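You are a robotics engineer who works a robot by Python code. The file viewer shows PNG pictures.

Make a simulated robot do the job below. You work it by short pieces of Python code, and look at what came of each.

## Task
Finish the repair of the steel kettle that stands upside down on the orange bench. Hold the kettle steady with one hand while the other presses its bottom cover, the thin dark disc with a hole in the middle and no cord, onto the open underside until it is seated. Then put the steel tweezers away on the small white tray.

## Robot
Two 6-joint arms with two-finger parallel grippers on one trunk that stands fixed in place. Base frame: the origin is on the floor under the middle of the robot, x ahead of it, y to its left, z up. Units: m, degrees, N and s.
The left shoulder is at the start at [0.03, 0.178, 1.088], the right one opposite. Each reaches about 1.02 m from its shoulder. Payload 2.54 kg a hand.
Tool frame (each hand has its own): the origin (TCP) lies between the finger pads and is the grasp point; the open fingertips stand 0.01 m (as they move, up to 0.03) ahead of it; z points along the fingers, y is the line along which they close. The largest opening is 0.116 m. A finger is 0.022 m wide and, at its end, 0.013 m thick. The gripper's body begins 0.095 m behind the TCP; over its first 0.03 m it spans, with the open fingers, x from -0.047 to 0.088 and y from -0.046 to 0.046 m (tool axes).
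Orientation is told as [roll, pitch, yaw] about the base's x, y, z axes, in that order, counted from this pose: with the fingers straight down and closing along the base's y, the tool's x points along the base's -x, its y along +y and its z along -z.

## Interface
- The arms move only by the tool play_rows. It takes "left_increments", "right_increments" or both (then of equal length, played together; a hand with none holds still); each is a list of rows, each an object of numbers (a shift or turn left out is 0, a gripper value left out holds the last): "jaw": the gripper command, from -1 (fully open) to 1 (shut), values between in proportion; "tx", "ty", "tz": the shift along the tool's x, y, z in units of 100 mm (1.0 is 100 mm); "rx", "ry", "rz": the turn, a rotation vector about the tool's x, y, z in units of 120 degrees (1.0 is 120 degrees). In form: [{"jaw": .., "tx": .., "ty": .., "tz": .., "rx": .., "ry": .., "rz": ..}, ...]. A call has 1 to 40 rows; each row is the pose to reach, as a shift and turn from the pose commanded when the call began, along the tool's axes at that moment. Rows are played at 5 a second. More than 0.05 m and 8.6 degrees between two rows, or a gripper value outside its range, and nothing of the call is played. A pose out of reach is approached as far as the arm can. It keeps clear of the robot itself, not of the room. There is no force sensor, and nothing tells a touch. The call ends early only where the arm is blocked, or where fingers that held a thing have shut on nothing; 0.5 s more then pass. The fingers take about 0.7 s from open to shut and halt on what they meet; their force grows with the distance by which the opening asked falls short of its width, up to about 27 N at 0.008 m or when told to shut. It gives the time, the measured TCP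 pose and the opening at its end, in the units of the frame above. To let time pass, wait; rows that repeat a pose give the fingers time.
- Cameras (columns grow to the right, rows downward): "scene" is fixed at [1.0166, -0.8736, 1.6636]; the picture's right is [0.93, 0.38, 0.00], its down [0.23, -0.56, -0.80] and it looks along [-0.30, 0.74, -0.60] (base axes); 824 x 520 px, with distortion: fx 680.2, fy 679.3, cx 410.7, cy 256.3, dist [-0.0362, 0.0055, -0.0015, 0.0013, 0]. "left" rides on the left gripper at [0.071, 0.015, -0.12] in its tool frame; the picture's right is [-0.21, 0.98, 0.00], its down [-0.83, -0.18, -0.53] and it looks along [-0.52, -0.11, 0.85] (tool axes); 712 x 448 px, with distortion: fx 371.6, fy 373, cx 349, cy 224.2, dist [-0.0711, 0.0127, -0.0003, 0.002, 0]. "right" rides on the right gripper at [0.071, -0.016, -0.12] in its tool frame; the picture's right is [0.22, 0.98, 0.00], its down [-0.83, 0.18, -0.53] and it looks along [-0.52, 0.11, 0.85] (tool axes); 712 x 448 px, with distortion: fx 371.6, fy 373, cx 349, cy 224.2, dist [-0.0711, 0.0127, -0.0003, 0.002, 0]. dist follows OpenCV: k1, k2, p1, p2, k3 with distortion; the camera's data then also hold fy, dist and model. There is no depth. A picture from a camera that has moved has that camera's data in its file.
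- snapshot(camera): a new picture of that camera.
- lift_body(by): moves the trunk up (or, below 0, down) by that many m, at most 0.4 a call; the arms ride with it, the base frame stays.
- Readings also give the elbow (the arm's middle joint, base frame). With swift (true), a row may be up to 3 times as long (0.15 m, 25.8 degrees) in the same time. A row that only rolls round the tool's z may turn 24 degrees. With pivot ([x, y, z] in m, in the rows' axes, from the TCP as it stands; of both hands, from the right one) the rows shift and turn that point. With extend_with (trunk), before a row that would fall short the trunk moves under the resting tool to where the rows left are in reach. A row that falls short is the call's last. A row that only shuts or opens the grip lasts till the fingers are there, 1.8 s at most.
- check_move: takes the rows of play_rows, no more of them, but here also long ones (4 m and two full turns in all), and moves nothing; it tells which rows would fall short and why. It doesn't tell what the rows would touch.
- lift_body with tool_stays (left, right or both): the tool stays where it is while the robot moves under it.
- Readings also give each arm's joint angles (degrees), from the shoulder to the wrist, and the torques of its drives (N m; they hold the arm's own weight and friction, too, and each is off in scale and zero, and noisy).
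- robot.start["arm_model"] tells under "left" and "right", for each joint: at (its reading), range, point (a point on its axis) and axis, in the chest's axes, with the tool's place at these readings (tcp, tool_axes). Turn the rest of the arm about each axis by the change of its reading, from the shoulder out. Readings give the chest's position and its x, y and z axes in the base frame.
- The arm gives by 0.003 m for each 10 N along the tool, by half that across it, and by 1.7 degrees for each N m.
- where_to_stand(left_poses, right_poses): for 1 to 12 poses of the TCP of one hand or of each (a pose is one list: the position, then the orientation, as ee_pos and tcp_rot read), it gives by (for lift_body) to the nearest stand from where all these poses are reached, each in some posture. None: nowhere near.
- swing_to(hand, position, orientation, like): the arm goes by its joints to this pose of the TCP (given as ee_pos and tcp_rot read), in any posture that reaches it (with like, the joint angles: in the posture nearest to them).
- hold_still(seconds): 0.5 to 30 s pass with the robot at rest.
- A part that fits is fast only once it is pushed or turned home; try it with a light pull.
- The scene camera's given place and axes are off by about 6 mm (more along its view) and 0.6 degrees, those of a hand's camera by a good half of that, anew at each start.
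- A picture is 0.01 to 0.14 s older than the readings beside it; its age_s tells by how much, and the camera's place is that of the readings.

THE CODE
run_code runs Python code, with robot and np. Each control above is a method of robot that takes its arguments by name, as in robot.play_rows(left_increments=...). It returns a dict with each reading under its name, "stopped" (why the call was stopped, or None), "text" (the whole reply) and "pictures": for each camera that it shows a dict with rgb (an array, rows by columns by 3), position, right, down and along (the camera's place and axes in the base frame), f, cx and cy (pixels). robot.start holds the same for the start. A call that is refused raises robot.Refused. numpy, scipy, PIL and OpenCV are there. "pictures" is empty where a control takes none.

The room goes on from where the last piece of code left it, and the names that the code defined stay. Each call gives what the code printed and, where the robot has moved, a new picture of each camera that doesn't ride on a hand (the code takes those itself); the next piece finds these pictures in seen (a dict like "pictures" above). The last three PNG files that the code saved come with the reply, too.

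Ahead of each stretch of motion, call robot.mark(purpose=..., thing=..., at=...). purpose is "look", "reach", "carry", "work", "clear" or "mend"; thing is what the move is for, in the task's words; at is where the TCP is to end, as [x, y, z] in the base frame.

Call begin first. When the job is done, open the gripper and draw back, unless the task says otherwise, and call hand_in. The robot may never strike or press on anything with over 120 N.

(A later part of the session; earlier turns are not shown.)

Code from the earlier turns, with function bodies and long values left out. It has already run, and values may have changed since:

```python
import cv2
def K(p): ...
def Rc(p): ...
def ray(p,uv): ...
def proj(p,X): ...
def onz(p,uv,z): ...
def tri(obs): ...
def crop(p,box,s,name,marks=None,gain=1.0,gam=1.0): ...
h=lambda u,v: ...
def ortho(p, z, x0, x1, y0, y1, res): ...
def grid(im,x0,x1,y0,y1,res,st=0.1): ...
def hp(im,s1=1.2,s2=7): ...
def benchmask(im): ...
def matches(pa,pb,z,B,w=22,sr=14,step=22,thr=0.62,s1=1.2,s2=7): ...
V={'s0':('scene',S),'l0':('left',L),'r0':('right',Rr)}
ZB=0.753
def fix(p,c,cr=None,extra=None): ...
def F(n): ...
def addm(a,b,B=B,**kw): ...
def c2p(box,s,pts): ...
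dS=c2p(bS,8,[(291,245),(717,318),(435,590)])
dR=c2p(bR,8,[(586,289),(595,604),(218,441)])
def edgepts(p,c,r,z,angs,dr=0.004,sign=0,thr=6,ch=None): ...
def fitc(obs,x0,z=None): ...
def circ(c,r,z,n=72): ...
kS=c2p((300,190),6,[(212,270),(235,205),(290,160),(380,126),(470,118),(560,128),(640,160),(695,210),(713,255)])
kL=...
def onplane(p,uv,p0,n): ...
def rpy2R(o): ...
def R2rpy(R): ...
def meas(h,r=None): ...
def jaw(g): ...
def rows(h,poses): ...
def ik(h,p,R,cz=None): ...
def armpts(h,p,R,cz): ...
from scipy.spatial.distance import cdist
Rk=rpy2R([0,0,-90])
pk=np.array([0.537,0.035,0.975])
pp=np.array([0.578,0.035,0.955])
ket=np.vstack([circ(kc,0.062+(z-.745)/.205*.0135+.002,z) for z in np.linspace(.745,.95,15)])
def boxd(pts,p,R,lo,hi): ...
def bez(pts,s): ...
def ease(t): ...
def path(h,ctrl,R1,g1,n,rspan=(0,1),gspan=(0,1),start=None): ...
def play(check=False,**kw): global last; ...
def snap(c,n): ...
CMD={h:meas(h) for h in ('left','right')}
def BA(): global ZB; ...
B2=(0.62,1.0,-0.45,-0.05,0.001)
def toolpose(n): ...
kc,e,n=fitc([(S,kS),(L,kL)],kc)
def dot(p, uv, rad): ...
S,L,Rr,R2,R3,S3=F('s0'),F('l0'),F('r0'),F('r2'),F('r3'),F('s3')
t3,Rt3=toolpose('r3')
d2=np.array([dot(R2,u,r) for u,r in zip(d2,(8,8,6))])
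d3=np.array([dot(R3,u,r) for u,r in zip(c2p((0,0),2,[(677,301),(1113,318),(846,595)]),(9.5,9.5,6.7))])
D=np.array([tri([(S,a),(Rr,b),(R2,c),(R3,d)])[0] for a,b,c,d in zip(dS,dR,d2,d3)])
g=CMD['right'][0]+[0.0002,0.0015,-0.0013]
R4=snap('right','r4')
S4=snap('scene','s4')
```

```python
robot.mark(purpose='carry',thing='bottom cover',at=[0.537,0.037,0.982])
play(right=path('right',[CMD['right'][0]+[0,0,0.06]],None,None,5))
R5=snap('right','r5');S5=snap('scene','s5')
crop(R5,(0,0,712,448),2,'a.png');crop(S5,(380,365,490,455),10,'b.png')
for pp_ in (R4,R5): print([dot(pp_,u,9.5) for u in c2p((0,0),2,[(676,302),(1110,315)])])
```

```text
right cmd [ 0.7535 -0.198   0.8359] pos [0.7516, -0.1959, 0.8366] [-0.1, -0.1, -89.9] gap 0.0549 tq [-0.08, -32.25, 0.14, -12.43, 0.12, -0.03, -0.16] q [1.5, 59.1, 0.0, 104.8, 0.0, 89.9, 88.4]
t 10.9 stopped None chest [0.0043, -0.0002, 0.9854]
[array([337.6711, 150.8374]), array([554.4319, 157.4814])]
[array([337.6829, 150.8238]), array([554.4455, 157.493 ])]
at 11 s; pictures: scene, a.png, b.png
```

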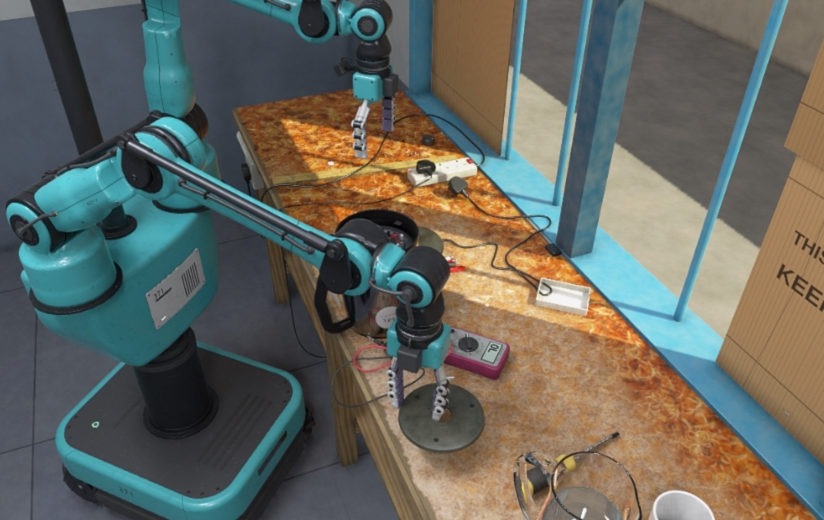

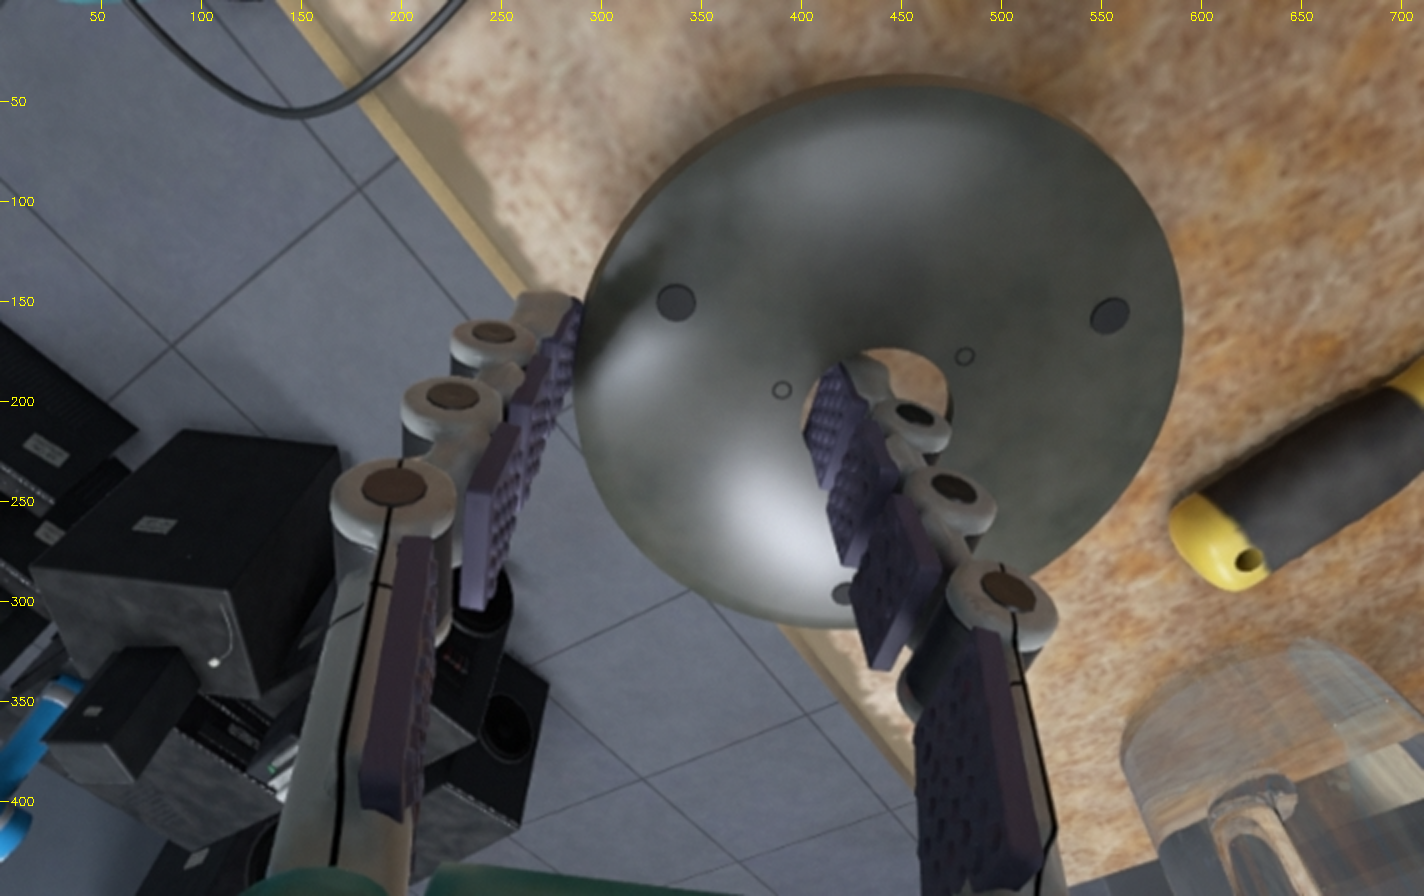

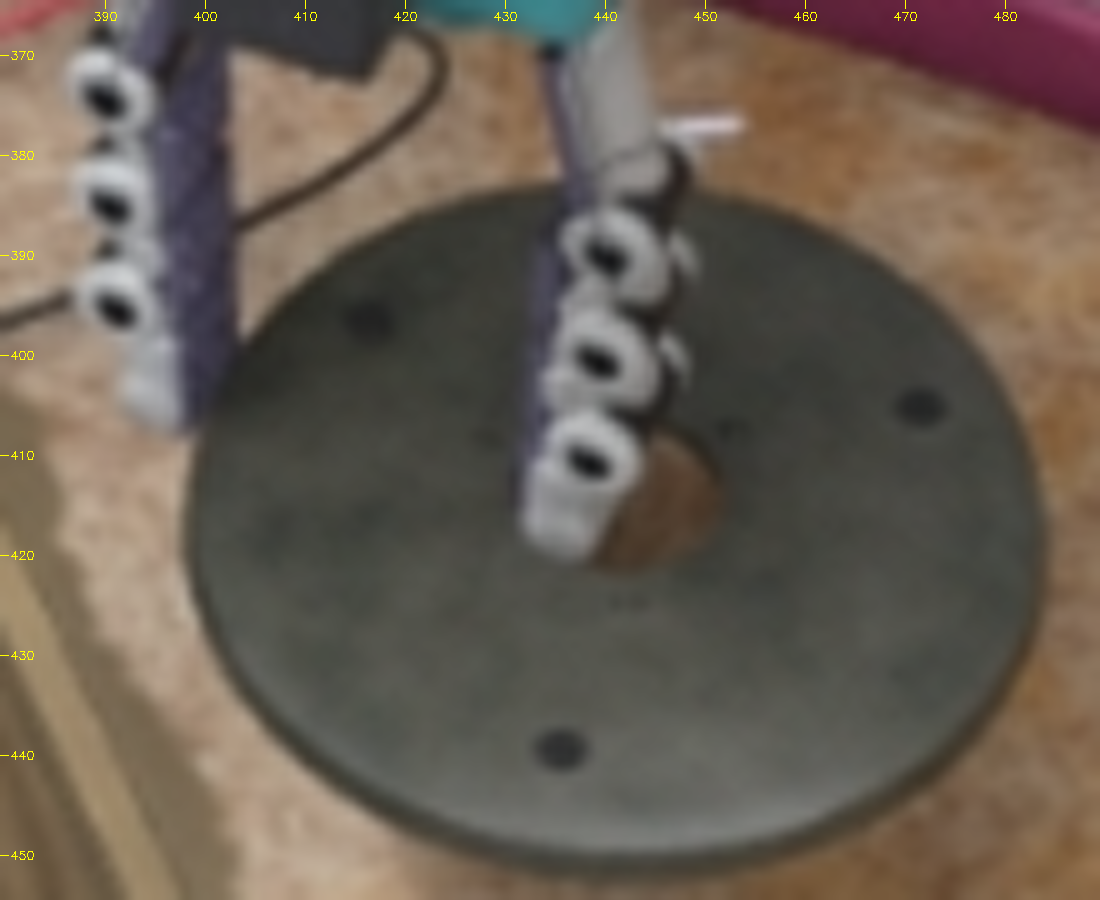

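```python
S,L,Rr=F('s0'),F('l0'),F('r0')
kc,e,n=fitc([(S,kS),(L,kL)],kc);print(kc,e)
eS=edgepts(S,kc,0.075,kc[3],np.arange(35,195,4),dr=0.005,sign=1)
print(fitc([(S,eS)],kc,z=0.951),fitc([(S,eS)],kc,z=0.953))
a1=tri([(S,c2p((300,190),6,[(103,405)])[0]),(L,c2p((10,120),4,[(60,383)])[0])]); a2=tri([(S,c2p((300,190),6,[(131,440)])[0]),(L,c2p((10,120),4,[(64,450)])[0])])
mid=(a1[0]+a2[0])/2; ha=np.arctan2(*(mid[:2]-kc[:2])[::-1]); hu=np.array([np.cos(ha),np.sin(ha),0]);hn=np.array([-hu[1],hu[0],0]);k0=np.array([*kc[:2],0]);print(mid,np.degrees(ha))
print('apex',tri([(S,c2p((300,190),6,[(121,668)])[0]),(L,c2p((10,120),4,[(262,228)])[0]),(Rr,c2p((420,150),4,[(112,172)])[0])]))
H=k0+hu*0.123+[0,0,0.840];print(H)
hpts=np.array([[.075,.908],[.10,.907],[.114,.886],[.123,.84],[.111,.775],[.095,.762],[.06,.762]])
hl=np.vstack([np.linspace(a,b,8) for a,b in zip(hpts,hpts[1:])]); hl=k0+np.outer(hl[:,0],hu)+np.outer(hl[:,1],[0,0,1])
sw=np.array([k0+hu*r+hn*t+[0,0,0.934] for r in np.linspace(.08,.117,5) for t in (-.011,.011)])
def clear(ps,verbose=True):
    o=[]
    for p,R,g in ps:
        bx=[([-.047,-.046,-.25],[.11,.046,-.095]),([-.016,g/2,-.095],[.016,g/2+.024,0.012]),([-.016,-g/2-.024,-.095],[.016,-g/2,0.012]),([-.011,g/2,0],[.011,g/2+.014,0.03]),([-.011,-g/2-.014,0],[.011,-g/2,0.03])]
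        o.append([min(boxd(q,p,R,*b) for b in bx)-r for q,r in ((ket,0),(hl,.0105),(sw,0.002))])
    return np.array(o)
RL=rpy2R([0,-50,22]); zl=RL[:,2]; G=H-0.010*zl; pre=G-0.055*zl
n=22
pr=path('right',[[0.7535,-0.198,1.04],[0.70,-0.14,1.06],[0.56,0.012,1.05],[0.5378,0.0355,1.015]],Rk,None,18); pr+= [pr[-1]]*(n-18)
pl=path('left',[[0.38,0.15,0.99],pre-0.13*zl,pre],RL,0.048,n,rspan=(0.15,1),gspan=(0.1,0.5))
print(np.c_[[p[0] for p in pl],clear(pl),[p[0] for p in pr]].round(3))
print([ik('left',p,R)[0][2] for p,R,g in pl])
print(np.round([cdist(armpts('left',a[0],a[1],.9854),armpts('right',b[0],b[1],.9854)).min() for a,b in zip(pl,pr)],3))
print(clear([(G,RL,0.048),(G,RL,0.021)]))
play(check=True,left=pl+[(G,RL,.048)]*3,right=pr+[pr[-1],(pk,Rk,None),(pp,Rk,None)])
```

```text
[0.5779 0.0371 0.0749 0.9508] 0.4754987620296039
(array([0.578 , 0.0374, 0.075 ]), np.float64(0.28319410972097586), 40) (array([0.5792, 0.0349, 0.0748]), np.float64(0.2823391431799327), 40)
[ 0.5112 -0.056   0.9344] -125.64899594146522
apex (array([ 0.5057, -0.0615,  0.8408]), [array([-0.6,  0.7]), array([0.1, 0.9]), array([1.5, 0.2])])
[ 0.5062 -0.0629  0.84  ]
[[ 0.466  0.269  1.004  0.11   0.222  0.218  0.753 -0.198  0.84 ]
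 [ 0.462  0.263  1.004  0.107  0.217  0.213  0.753 -0.198  0.852]
 [ 0.456  0.253  1.002  0.105  0.212  0.207  0.753 -0.197  0.87 ]
 [ 0.448  0.239  1.001  0.102  0.206  0.2    0.751 -0.196  0.894]
 [ 0.439  0.222  0.999  0.098  0.196  0.19   0.748 -0.192  0.922]
 [ 0.431  0.201  0.996  0.092  0.185  0.178  0.742 -0.185  0.953]
 [ 0.422  0.178  0.993  0.087  0.172  0.164  0.73  -0.173  0.984]
 [ 0.415  0.153  0.99   0.082  0.159  0.15   0.712 -0.153  1.01 ]
 [ 0.408  0.126  0.986  0.079  0.146  0.135  0.69  -0.129  1.028]
 [ 0.403  0.097  0.981  0.077  0.134  0.122  0.665 -0.102  1.038]
 [ 0.399  0.068  0.976  0.077  0.121  0.11   0.639 -0.074  1.042]
 [ 0.397  0.04   0.97   0.079  0.104  0.093  0.616 -0.048  1.042]
 [ 0.396  0.011  0.963  0.083  0.091  0.079  0.594 -0.025  1.04 ]
 [ 0.398 -0.016  0.954  0.086  0.081  0.068  0.574 -0.004  1.036]
 [ 0.403 -0.04   0.945  0.086  0.074  0.064  0.558  0.013  1.03 ]
 [ 0.411 -0.061  0.933  0.086  0.066  0.063  0.547  0.026  1.024]
 [ 0.421 -0.075  0.921  0.082  0.058  0.064  0.54   0.033  1.018]
 [ 0.433 -0.083  0.908  0.076  0.049  0.06   0.538  0.036  1.015]
 [ 0.444 -0.085  0.897  0.068  0.038  0.056  0.538  0.036  1.015]
 [ 0.453 -0.084  0.888  0.061  0.029  0.055  0.538  0.036  1.015]
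 [ 0.458 -0.082  0.883  0.055  0.024  0.055  0.538  0.036  1.015]
 [ 0.46  -0.082  0.882  0.054  0.022  0.055  0.538  0.036  1.015]]
[np.float64(106.0), np.float64(106.2), np.float64(106.5), np.float64(106.9), np.float64(107.2), np.float64(107.6), np.float64(108.0), np.float64(108.4), np.float64(109.1), np.float64(110.2), np.float64(112.0), np.float64(114.6), np.float64(118.0), np.float64(122.0), np.float64(126.3), np.float64(130.7), np.float64(135.0), np.float64(138.9), np.float64(142.2), np.float64(144.7), np.float64(146.2), np.float64(146.8)]
[0.356 0.356 0.356 0.356 0.356 0.356 0.349 0.31  0.269 0.228 0.19  0.16
 0.142 0.138 0.151 0.162 0.158 0.155 0.155 0.156 0.157 0.157]
[[ 0.0155  0.0115  0.0483]
 [ 0.0207 -0.002   0.0483]]
every row is in reach
at 11 s; pictures: scene
```

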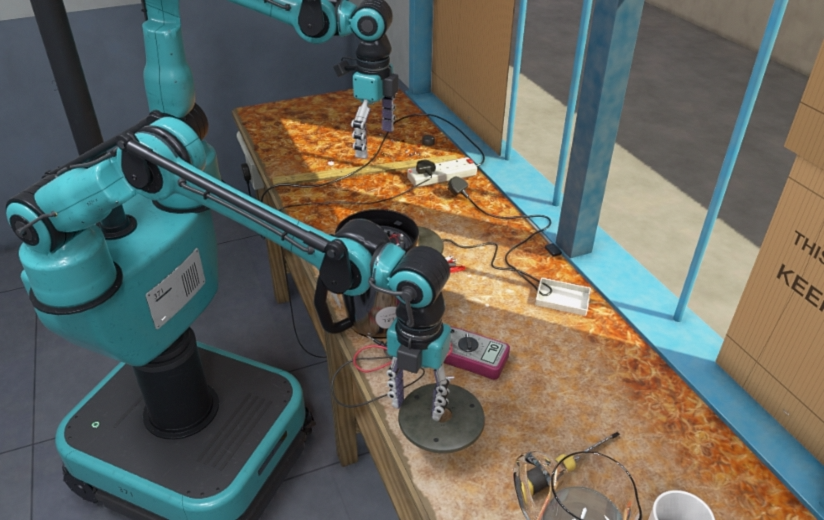

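```python
pl=path('left',[[0.385,0.15,0.94],pre-0.11*zl+[0,0,-0.02],pre],RL,0.048,n,rspan=(0.05,0.9),gspan=(0.1,0.5))
c_=clear(pl).min(0); d_=min(cdist(armpts('left',a[0],a[1],.9854),armpts('right',b[0],b[1],.9854)).min() for a,b in zip(pl,pr))
txt=robot.check_move(left_increments=rows('left',pl),right_increments=rows('right',pr))['text']; print(c_,d_,txt)
if 'every row' in txt and c_.min()>0.018 and d_>0.138:
    robot.mark(purpose='carry',thing='bottom cover',at=pr[-1][0].tolist())
    play(left=pl,right=pr)
    R6=snap('right','r6');S6=snap('scene','s6');L6=snap('left','l6')
    crop(R6,(0,0,712,448),2,'a.png',gam=.8);crop(S6,(260,150,460,350),5,'b.png',gam=.8);crop(L6,(0,0,712,448),2,'c.png',gam=.8)
```

```text
[0.0535 0.022  0.0547] 0.15243250718105955 every row is in reach
left cmd [ 0.4601 -0.0816  0.8818] pos [0.459, -0.081, 0.8824] [0.0, -50.0, 21.9] gap 0.0478 tq [-0.08, -17.91, -0.45, -10.32, -1.26, -0.15, -0.1] q [-52.6, 22.3, 0.0, 146.5, -49.1, 78.1, 80.0]
right cmd [0.5378 0.0355 1.015 ] pos [0.5367, 0.0345, 1.0159] [0.0, -0.1, -89.7] gap 0.0549 tq [-0.36, -21.17, 0.21, -12.23, 0.12, 0.01, -0.13] q [-23.0, 20.7, 0.0, 99.7, 0.0, 90.0, 112.8]
t 16.5 stopped None chest [0.0026, -0.0001, 0.9864]
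at 16 s; pictures: scene, a.png, b.png, c.png
```

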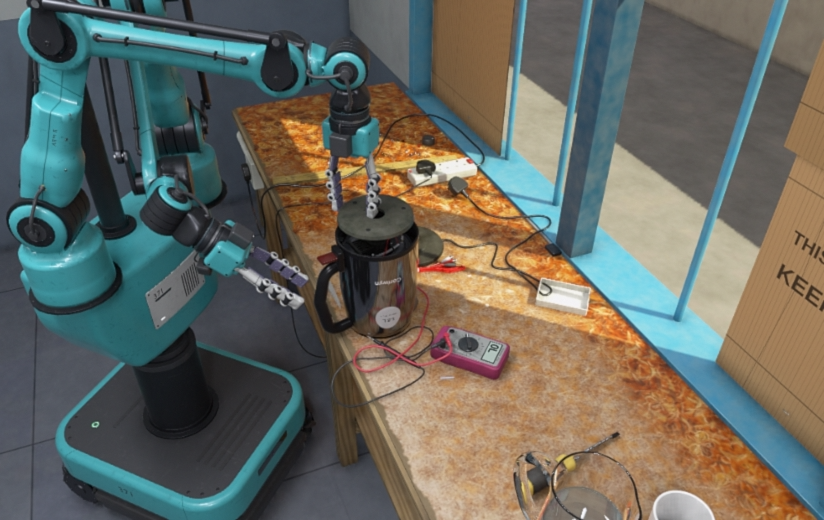

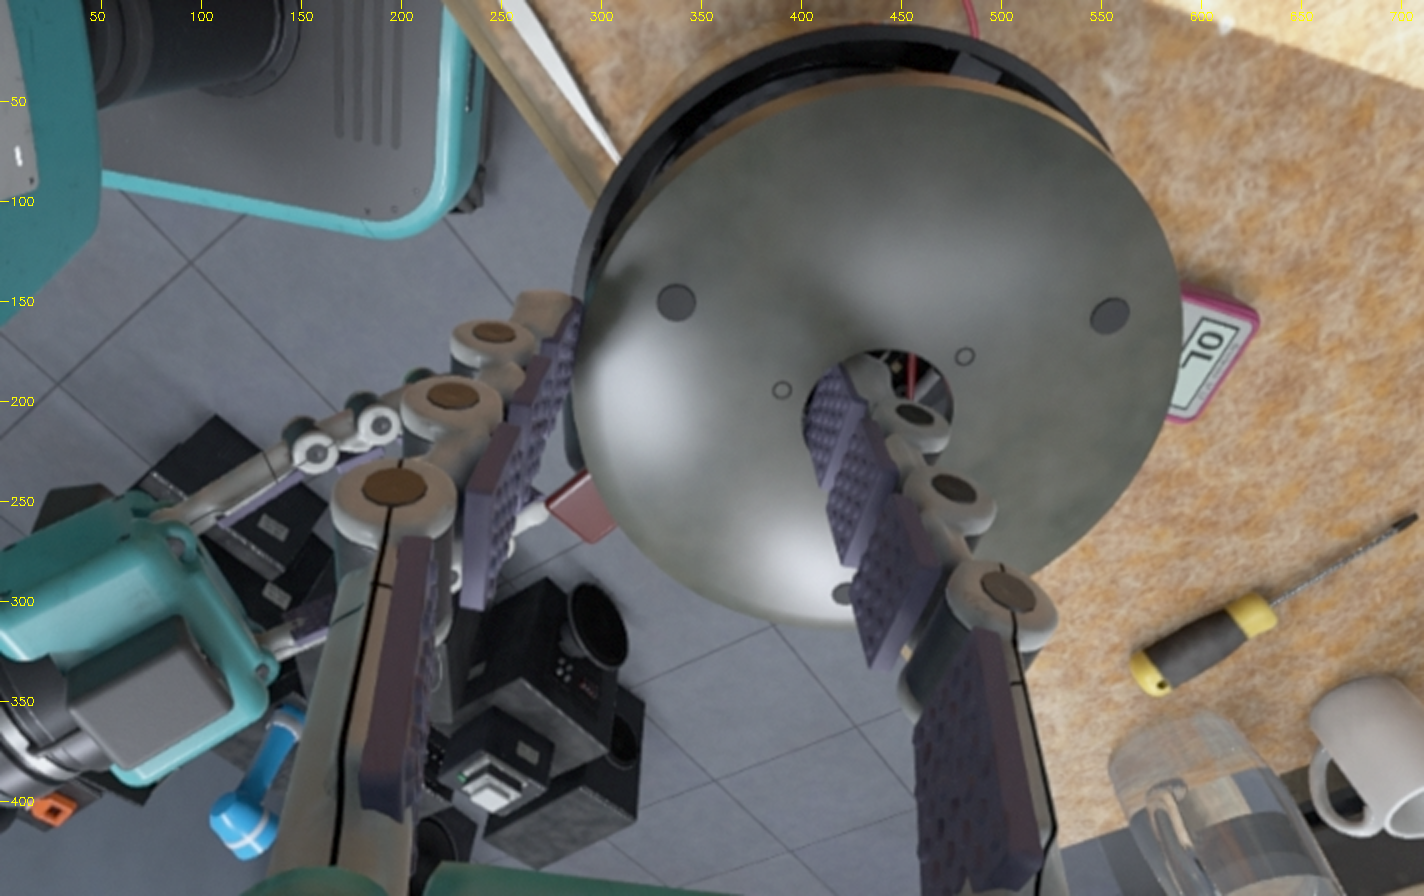

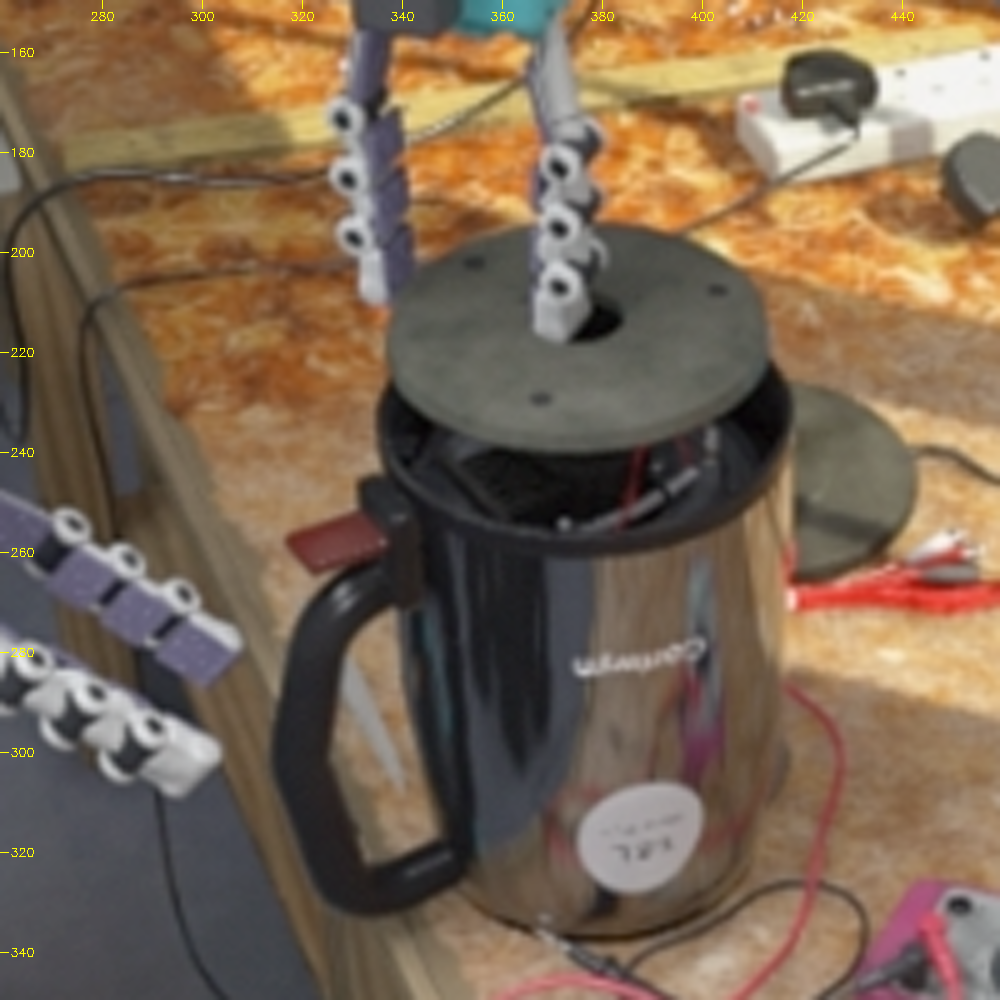

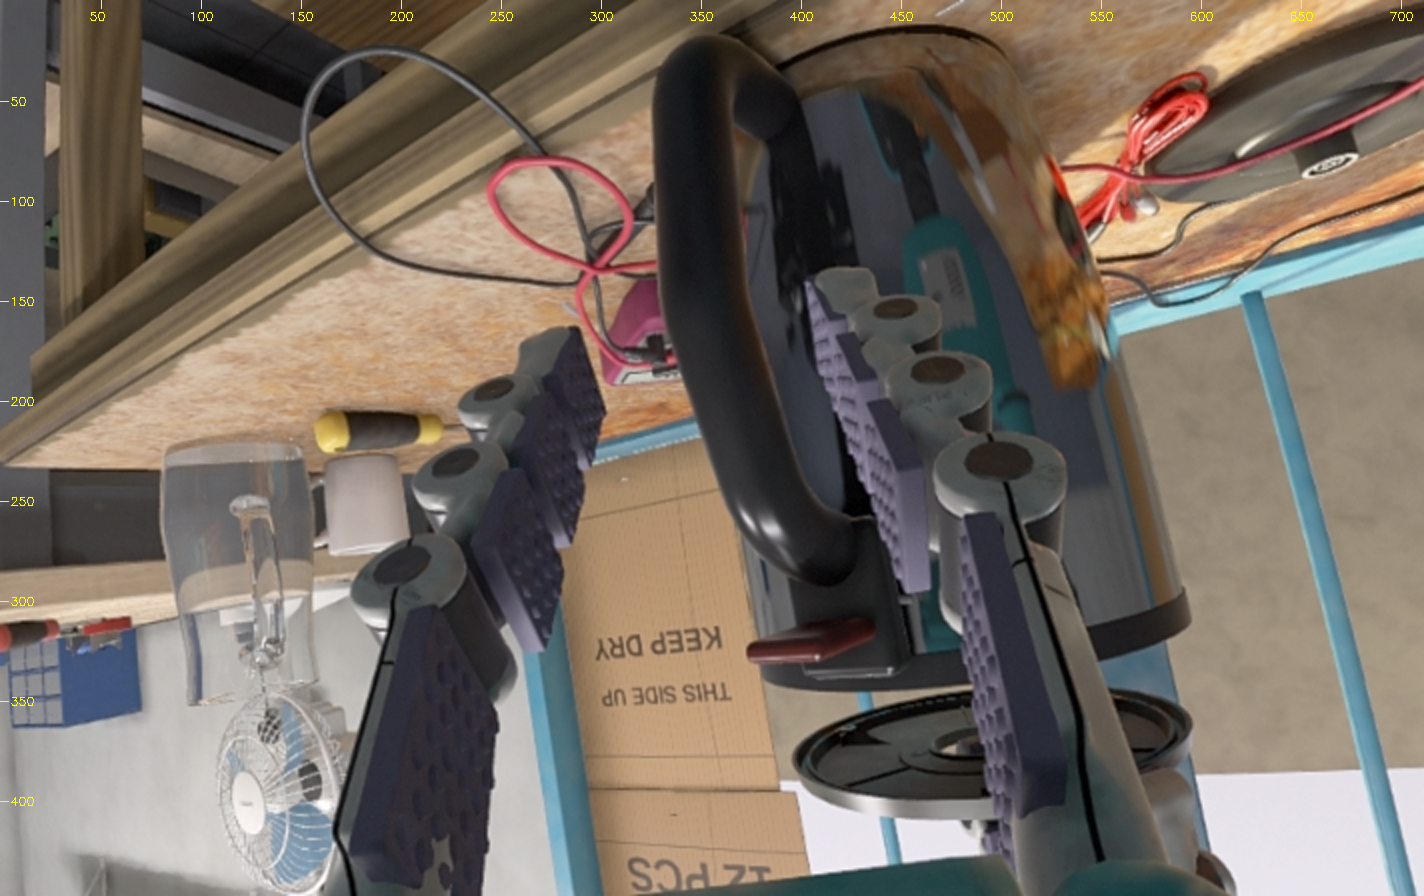

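```python
addm('s0','r6',thr=0.8);addm('l0','r6',thr=0.8);addm('r0','r6',thr=0.8);addm('r0','l6',thr=0.6,s1=2,s2=10);addm('s0','l6',thr=0.6,s1=2,s2=10);BA()
S,L,Rr,R6,L6,S6=[F(n) for n in ('s0','l0','r0','r6','l6','s6')]
tl_,Rl_=toolpose('l6');print(tl_,R2rpy(Rl_))
for a,b in (((654,150),(734,150)),((657,230),(740,230)),((661,295),(748,283)),((674,360),(761,335)),((700,430),(780,405))):
    ra,rb=ray(L6,c2p((0,0),2,[a,b])); m=(ra+rb);m/=np.linalg.norm(m); o=L6['position']
    # nearest point to the modelled handle line
    hh=np.vstack([np.linspace(p,q,20) for p,q in zip(hl,hl[1:])]); s_=(hh-o)@m; i=np.linalg.norm(hh-o-np.outer(s_,m),axis=1).argmin(); X=o+m*s_[i]
    print(X,'model',hh[i],'dia',round(s_[i]*np.linalg.norm(ra-rb),4),'tool',(X-tl_)@Rl_)
for a,sg in (((578,327),-1),((606,412),-1),((806,281),1)):
    X=onplane(L6,c2p((0,0),2,[a])[0],tl_+Rl_[:,2]*0.029,Rl_[:,2]); print((X-tl_)@Rl_)
```

```text
s0 r6 58 [-0.7762 -0.5242  0.    ]
l0 r6 76 [-0.7595 -0.5453  0.    ]
r0 r6 74 [-0.8187 -0.5055  0.    ]
r0 l6 60 [ 3.5182 -0.3411  0.    ]
s0 l6 26 [3.0317 1.864  0.    ]
ZB 0.7472466658301727 +- 0.0012502016479148338 cost 197.12518546555762
scene [ 1.9443 -6.9604 17.8153] [-0.6024 -0.1079 -0.4337] sd [1.3706 1.127  2.0572]
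left [-0.2499  2.2436  5.316 ] [-0.1182  0.3419 -0.1289] sd [1.0283 1.1289 1.0538]
right [ 0.0954 -1.0835  1.1187] [ 0.1165 -0.1118 -0.0157] sd [0.6358 0.8846 1.054 ]
l0 [-0.5699  0.6892 -0.023 ] [-0.0612 -0.0212 -0.0288]
r0 [ 0.1419  0.5231 -0.6656] [-0.0123 -0.0781  0.0003]
l1 [ 1.1926 -0.2636  0.6693] [ 0.0361  0.0905 -0.0249]
r1 [-1.0229 -0.2686  0.9968] [ 0.0206  0.0033 -0.0513]
r2 [-0.7287  0.382  -0.8595] [-0.0122 -0.004   0.0117]
r3 [ 0.2444 -0.81    0.061 ] [0.0086 0.0282 0.0844]
r6 [ 0.2194 -0.3346  0.3231] [ 0.0209  0.0249 -0.0486]
l6 [ 0.5954 -0.3642 -0.6056] [0.0009 0.0107 0.0243]
[('s0', 'l0', 0.14), ('s0', 'r0', 0.11), ('l0', 'r0', 0.13), ('s0', 'l1', 0.12), ('l0', 'l1', 0.07), ('s0', 'r1', 0.07), ('r1', 'l1', 0.08), ('s0', 'r2', 0.2), ('r0', 'r2', 0.22), ('r2', 'r3', 0.04), ('s0', 'r3', 0.24), ('s0', 'r6', 0.08), ('l0', 'r6', 0.08), ('r0', 'r6', 0.11), ('r0', 'l6', 0.43), ('s0', 'l6', 0.57)]
[ 0.4596 -0.0813  0.8818] [  0.0394 -50.0038  21.877 ]
[ 0.5106 -0.0547  0.795 ] model [ 0.5111 -0.0562  0.795 ] dia 0.0223 tool [0.0297 0.0056 0.0996]
[ 0.508  -0.0584  0.8203] model [ 0.5084 -0.0599  0.82  ] dia 0.0222 tool [0.0127 0.0032 0.0805]
[ 0.5059 -0.0603  0.8378] model [ 0.5065 -0.0625  0.8376] dia 0.0229 tool [0.001  0.0022 0.0672]
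[ 0.5072 -0.0591  0.8534] model [ 0.5078 -0.0608  0.8535] dia 0.0234 tool [-0.012   0.0028  0.0584]
[ 0.5092 -0.0557  0.872 ] model [ 0.5099 -0.0578  0.8722] dia 0.0217 tool [-0.0282  0.0052  0.0488]
[ 0.0124 -0.0233  0.029 ]
[-0.0088 -0.0232  0.029 ]
[0.0122 0.0256 0.029 ]
at 16 s; pictures: none, as the robot has not moved
```

```python
G=CMD['left'][0]+RL@np.array([0,0.0015,0.054])
robot.mark(purpose='reach',thing='steel kettle',at=G.tolist())
pl=path('left',[G],None,0.040,5,gspan=(0.6,1))+[(G,RL,g_) for g_ in (0.032,0.025,0.019,0.012,0.012)]
play(left=pl)
R7=snap('right','r7');S7=snap('scene','s7');L7=snap('left','l7')
crop(R7,(0,0,712,448),2,'a.png',gam=.8);crop(S7,(260,150,460,350),5,'b.png',gam=.8);crop(L7,(0,0,712,448),2,'c.png',gam=.8)
```

```text
left cmd [ 0.4979 -0.0647  0.8471] pos [0.4963, -0.0639, 0.8482] [1.2, -50.1, 21.1] gap 0.0248 tq [-0.93, -19.02, -0.31, -10.29, -1.01, -1.1, 0.33] q [-47.4, 29.5, 0.0, 151.8, -48.5, 74.8, 75.9]
t 19.5 stopped None chest [0.0029, 0.0, 0.9864]
at 20 s; pictures: scene, a.png, b.png, c.png
```

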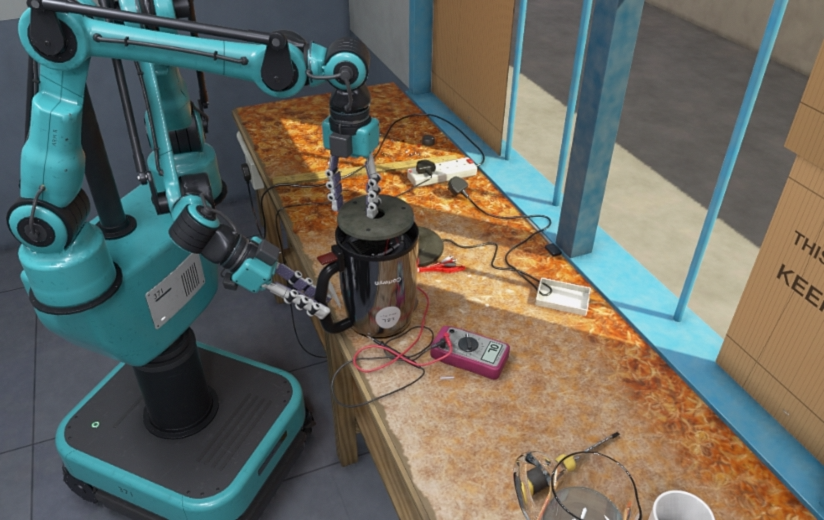

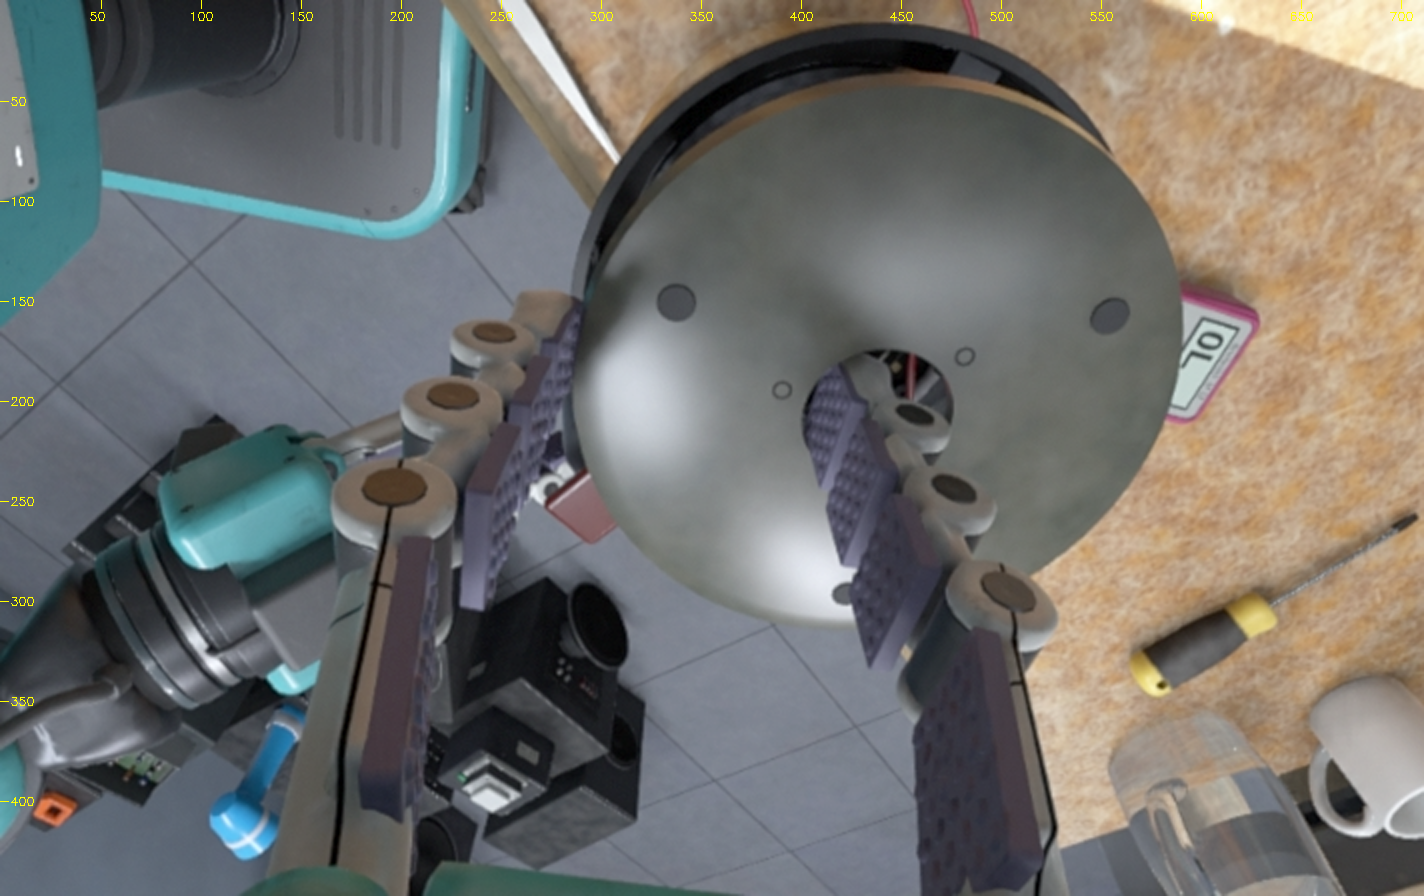

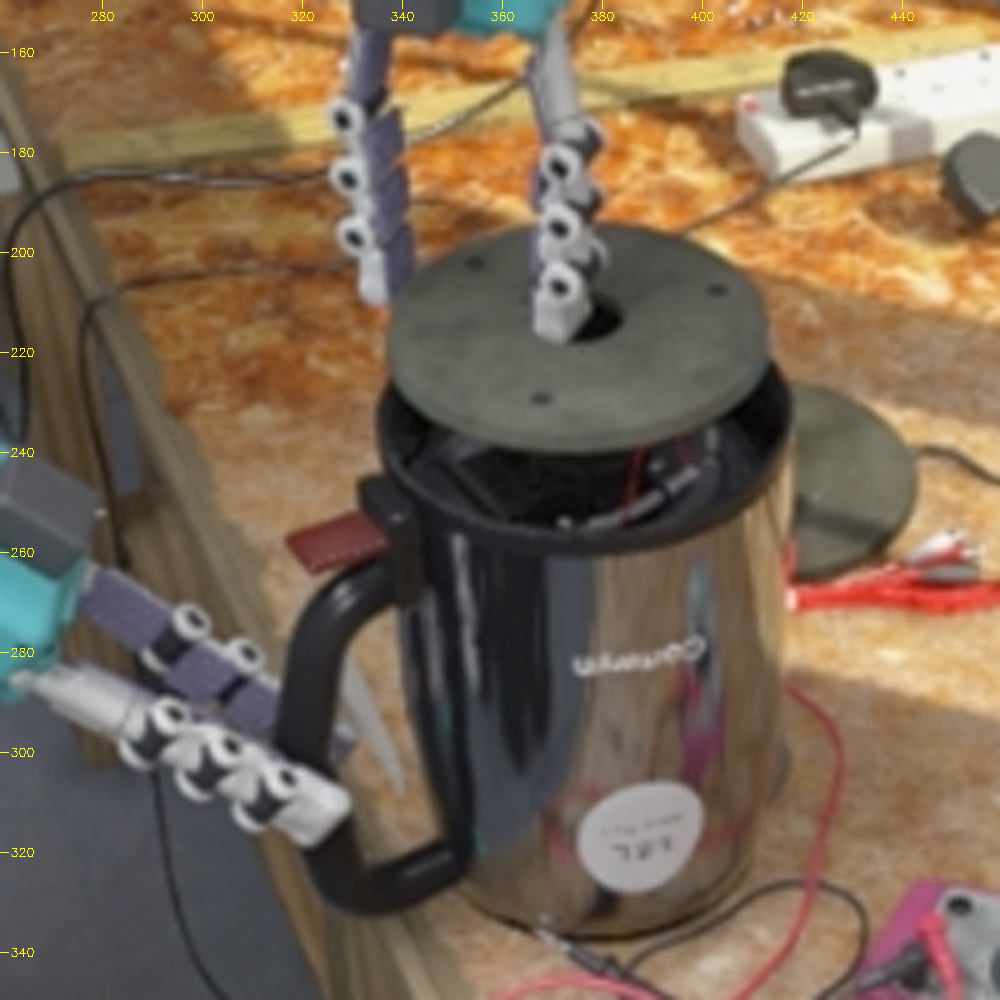

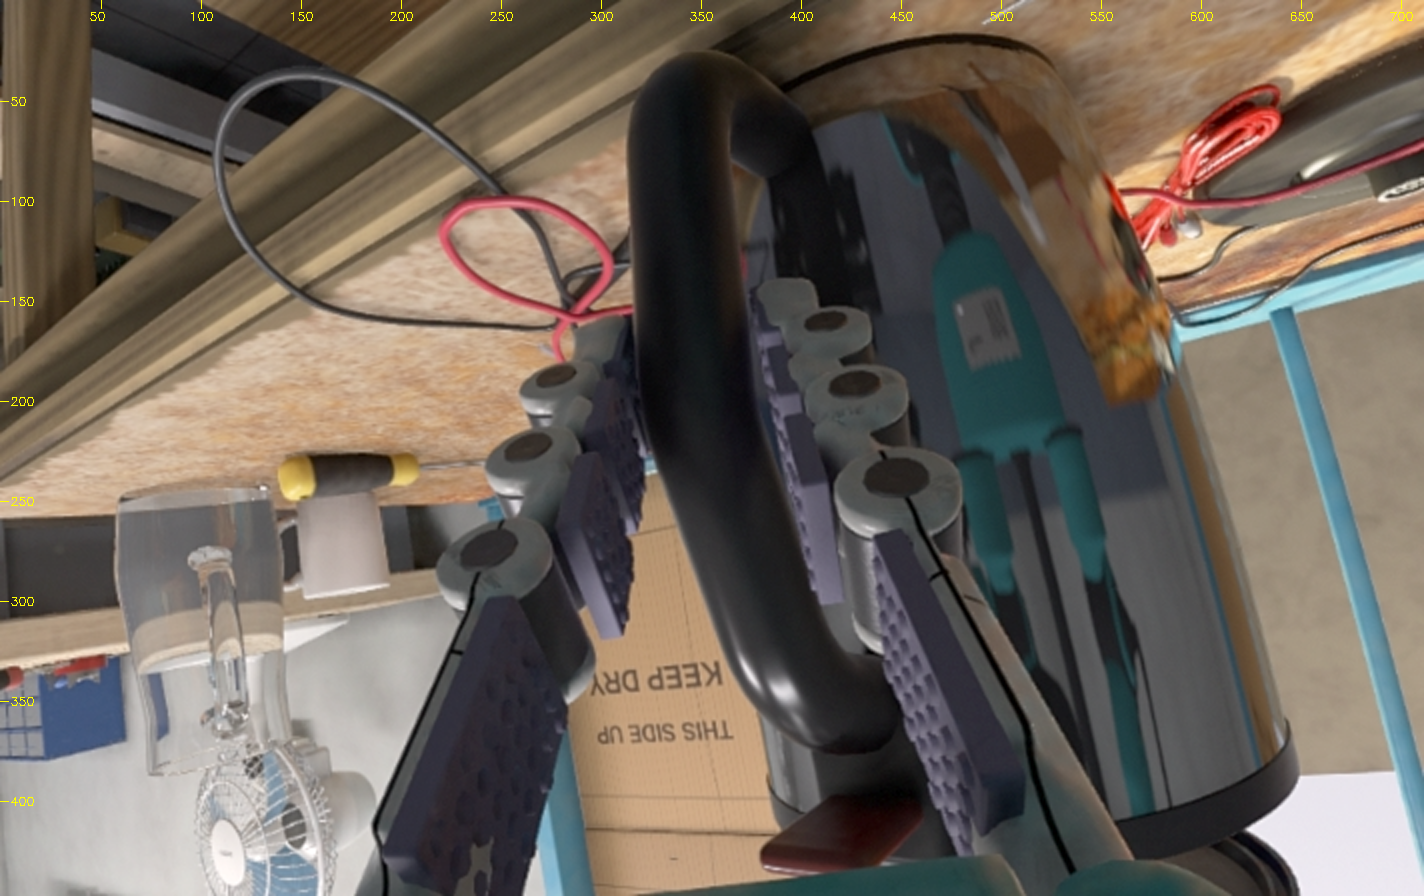

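```python
R7=dict(R6);R7['rgb']=V['r7'][1]['rgb'];S7=F('s7')
e7=edgepts(R7,kc,0.075,kc[3],np.arange(28,172,3),dr=0.004,sign=1,thr=10)
e6=edgepts(R6,kc,0.075,kc[3],np.arange(28,172,3),dr=0.004,sign=1,thr=10)
eS=edgepts(S,kc,0.075,kc[3],np.arange(35,195,4),dr=0.005,sign=1)
k6=fitc([(R6,e6),(S,eS),(L,kL)],kc);print('rim before',k6)
zr=k6[0][3]
k7=fitc([(R7,e7)],kc,z=zr);print('rim now',k7,fitc([(R6,e6)],kc,z=zr),fitc([(S,eS)],kc,z=zr))
ei=edgepts(R7,k7[0],0.071,zr,np.arange(80,150,3),dr=0.002,sign=1,thr=3); print('inner r',np.linalg.norm(onz(R7,ei,zr)[:,:2]-k7[0][:2],axis=1).mean())
# rim height from the left camera (seen from the side)
for uv in ((850,692),(790,689),(930,688),(1130,648)):
    d=ray(L6,c2p((0,0),2,[uv])[0]);o=L6['position']; s_=np.linspace(.1,.35,2500);X=o+np.outer(s_,d); i=np.argmax(np.linalg.norm(X[:,:2]-k6[0][:2],axis=1)<0.075); print('side',X[i])
dh=np.array([dot(R7,u,9.5) for u in c2p((0,0),2,[(676,302),(1110,315)])])
def blob(p,uv,w=3):
    g=p['rgb'].astype(float).mean(2); x,y=np.round(uv).astype(int); a=g[y-w:y+w+1,x-w-1:x+w+2]; b=np.clip(np.median(a)-a-3,0,None); yy,xx=np.mgrid[y-w:y+w+1,x-w-1:x+w+2]; return np.array([(b*xx).sum(),(b*yy).sum()])/b.sum()
ds=np.array([blob(S7,u) for u in c2p((260,150),5,[(475,263),(717,290),(541,399)])])
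Xd=[tri([(R7,a),(S7,b)]) for a,b in zip(list(dh)+[c2p((0,0),2,[(847,593)])[0]],ds)];print(*Xd,sep='\n')
Xd=np.array([x[0] for x in Xd]);print('disc',Xd.mean(0),np.linalg.norm(Xd-Xd.mean(0),axis=1),'bottom',Xd[:,2].mean()-0.0083)
print(toolpose('r6')[0])
print('lug',tri([(R6,c2p((0,0),2,[(975,70)])[0]),(S,c2p((300,190),6,[(588,197)])[0])]))
```

```text
rim before (array([0.5777, 0.0369, 0.075 , 0.951 ]), np.float64(0.17595761325530507), 96)
rim now (array([0.5781, 0.0363, 0.0758]), np.float64(0.08022375784237645), 43) (array([0.5783, 0.0361, 0.0758]), np.float64(0.05601061580386146), 43) (array([0.5776, 0.0368, 0.075 ]), np.float64(0.323991245161602), 40)
inner r 0.07240624976171191
side [ 0.5382 -0.0267  0.9518]
side [ 0.5625 -0.0365  0.952 ]
side [ 0.52   -0.0108  0.9518]
side [0.5031 0.0439 0.9508]
(array([0.5279, 0.0526, 0.9931]), [array([ 0., -0.]), array([-0., -0.])])
(array([0.6149, 0.0698, 0.9935]), [array([-0.3,  0.1]), array([ 0.1, -0. ])])
(array([ 0.5862, -0.0143,  0.9932]), [array([-0.,  0.]), array([ 0., -0.])])
disc [0.5763 0.036  0.9933] [0.0512 0.0512 0.0513] bottom 0.984961312201969
[0.537  0.0342 1.0162]
lug (array([0.5897, 0.1051, 0.9325]), [array([-1.9,  0.7]), array([ 0.5, -0.2])])
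at 20 s; pictures: none, as the robot has not moved
```

```python
g=CMD['right'][0]+[0.0016,0.0007,-0.0322]
robot.mark(purpose='carry',thing='bottom cover',at=g.tolist())
play(right=path('right',[g+[0,0,0.012],g],None,None,6))
R8=snap('right','r8');S8=snap('scene','s8')
crop(R8,(0,0,712,448),2,'a.png',gam=.7);crop(S8,(310,180,440,290),8,'b.png',gam=.6)
e8=edgepts(R8,kc,0.075,zr,np.r_[-20:165:3],dr=0.004,sign=1,thr=10)
print(fitc([(R8,e8)],kc,z=0.9515))
Xc=(Xd-R6['position'])@Rc(R6); X8=Xc@Rc(R8).T+R8['position']; print(X8.mean(0))
```

```text
right cmd [0.5394 0.0362 0.9828] pos [0.5363, 0.0374, 0.9839] [0.0, -0.1, -89.7] gap 0.0549 tq [-0.12, -20.95, 0.16, -11.85, 0.16, 0.04, -0.16] q [-23.1, 22.0, 0.0, 104.8, 0.0, 90.0, 112.9]
t 21.1 stopped None chest [0.0029, 0.0, 0.9864]
(array([0.5789, 0.0361, 0.0756]), np.float64(0.04536265132254469), 61)
[0.5785 0.0369 0.9617]
at 21 s; pictures: scene, a.png, b.png
```

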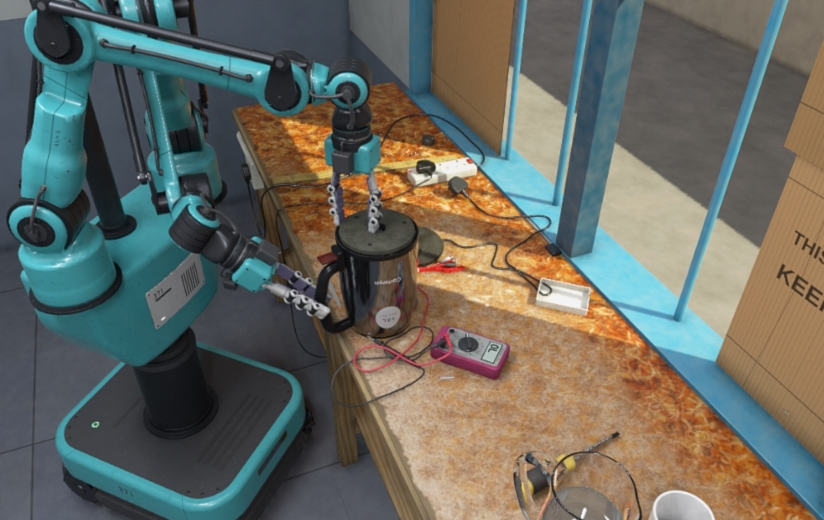

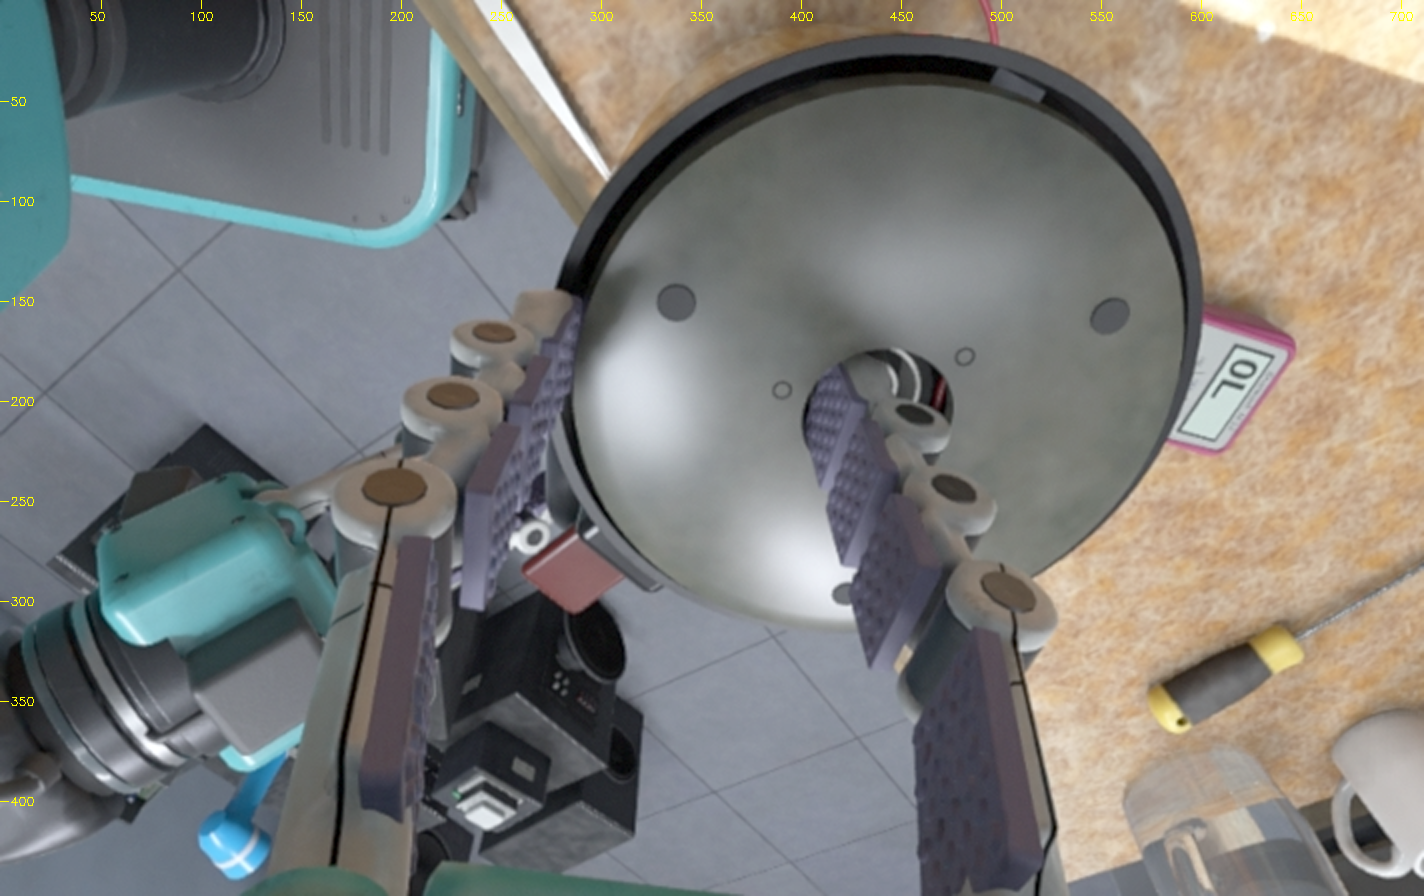

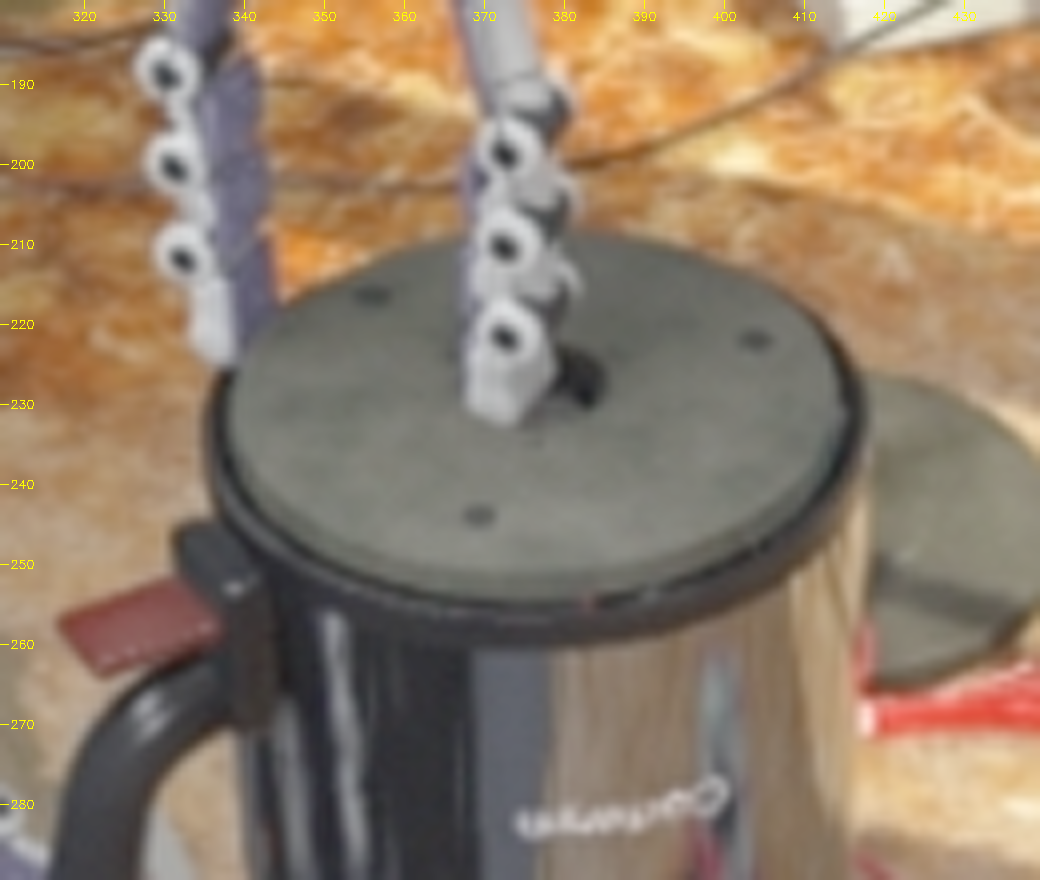

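```python
g=CMD['right'][0]+[0.0003,-0.0003,-0.0012]
robot.mark(purpose='carry',thing='bottom cover',at=g.tolist())
play(right=[(g,Rk,0.044),(g,Rk,0.067),(g,Rk,0.067)])
R9=snap('right','r9');S9=snap('scene','s9')
crop(R9,(0,0,712,448),2,'a.png',gam=.7);crop(S9,(310,180,440,290),8,'b.png',gam=.6)
```

```text
right cmd [0.5397 0.0359 0.9816] pos [0.5378, 0.0369, 0.9824] [-0.2, 0.0, -89.9] gap 0.0669 tq [-0.8, -21.75, 0.2, -11.78, 0.07, -0.04, -0.1] q [-23.0, 22.2, 0.0, 105.0, 0.0, 90.0, 112.9]
t 22.0 stopped None chest [0.0029, 0.0, 0.9864]
at 22 s; pictures: scene, a.png, b.png
```

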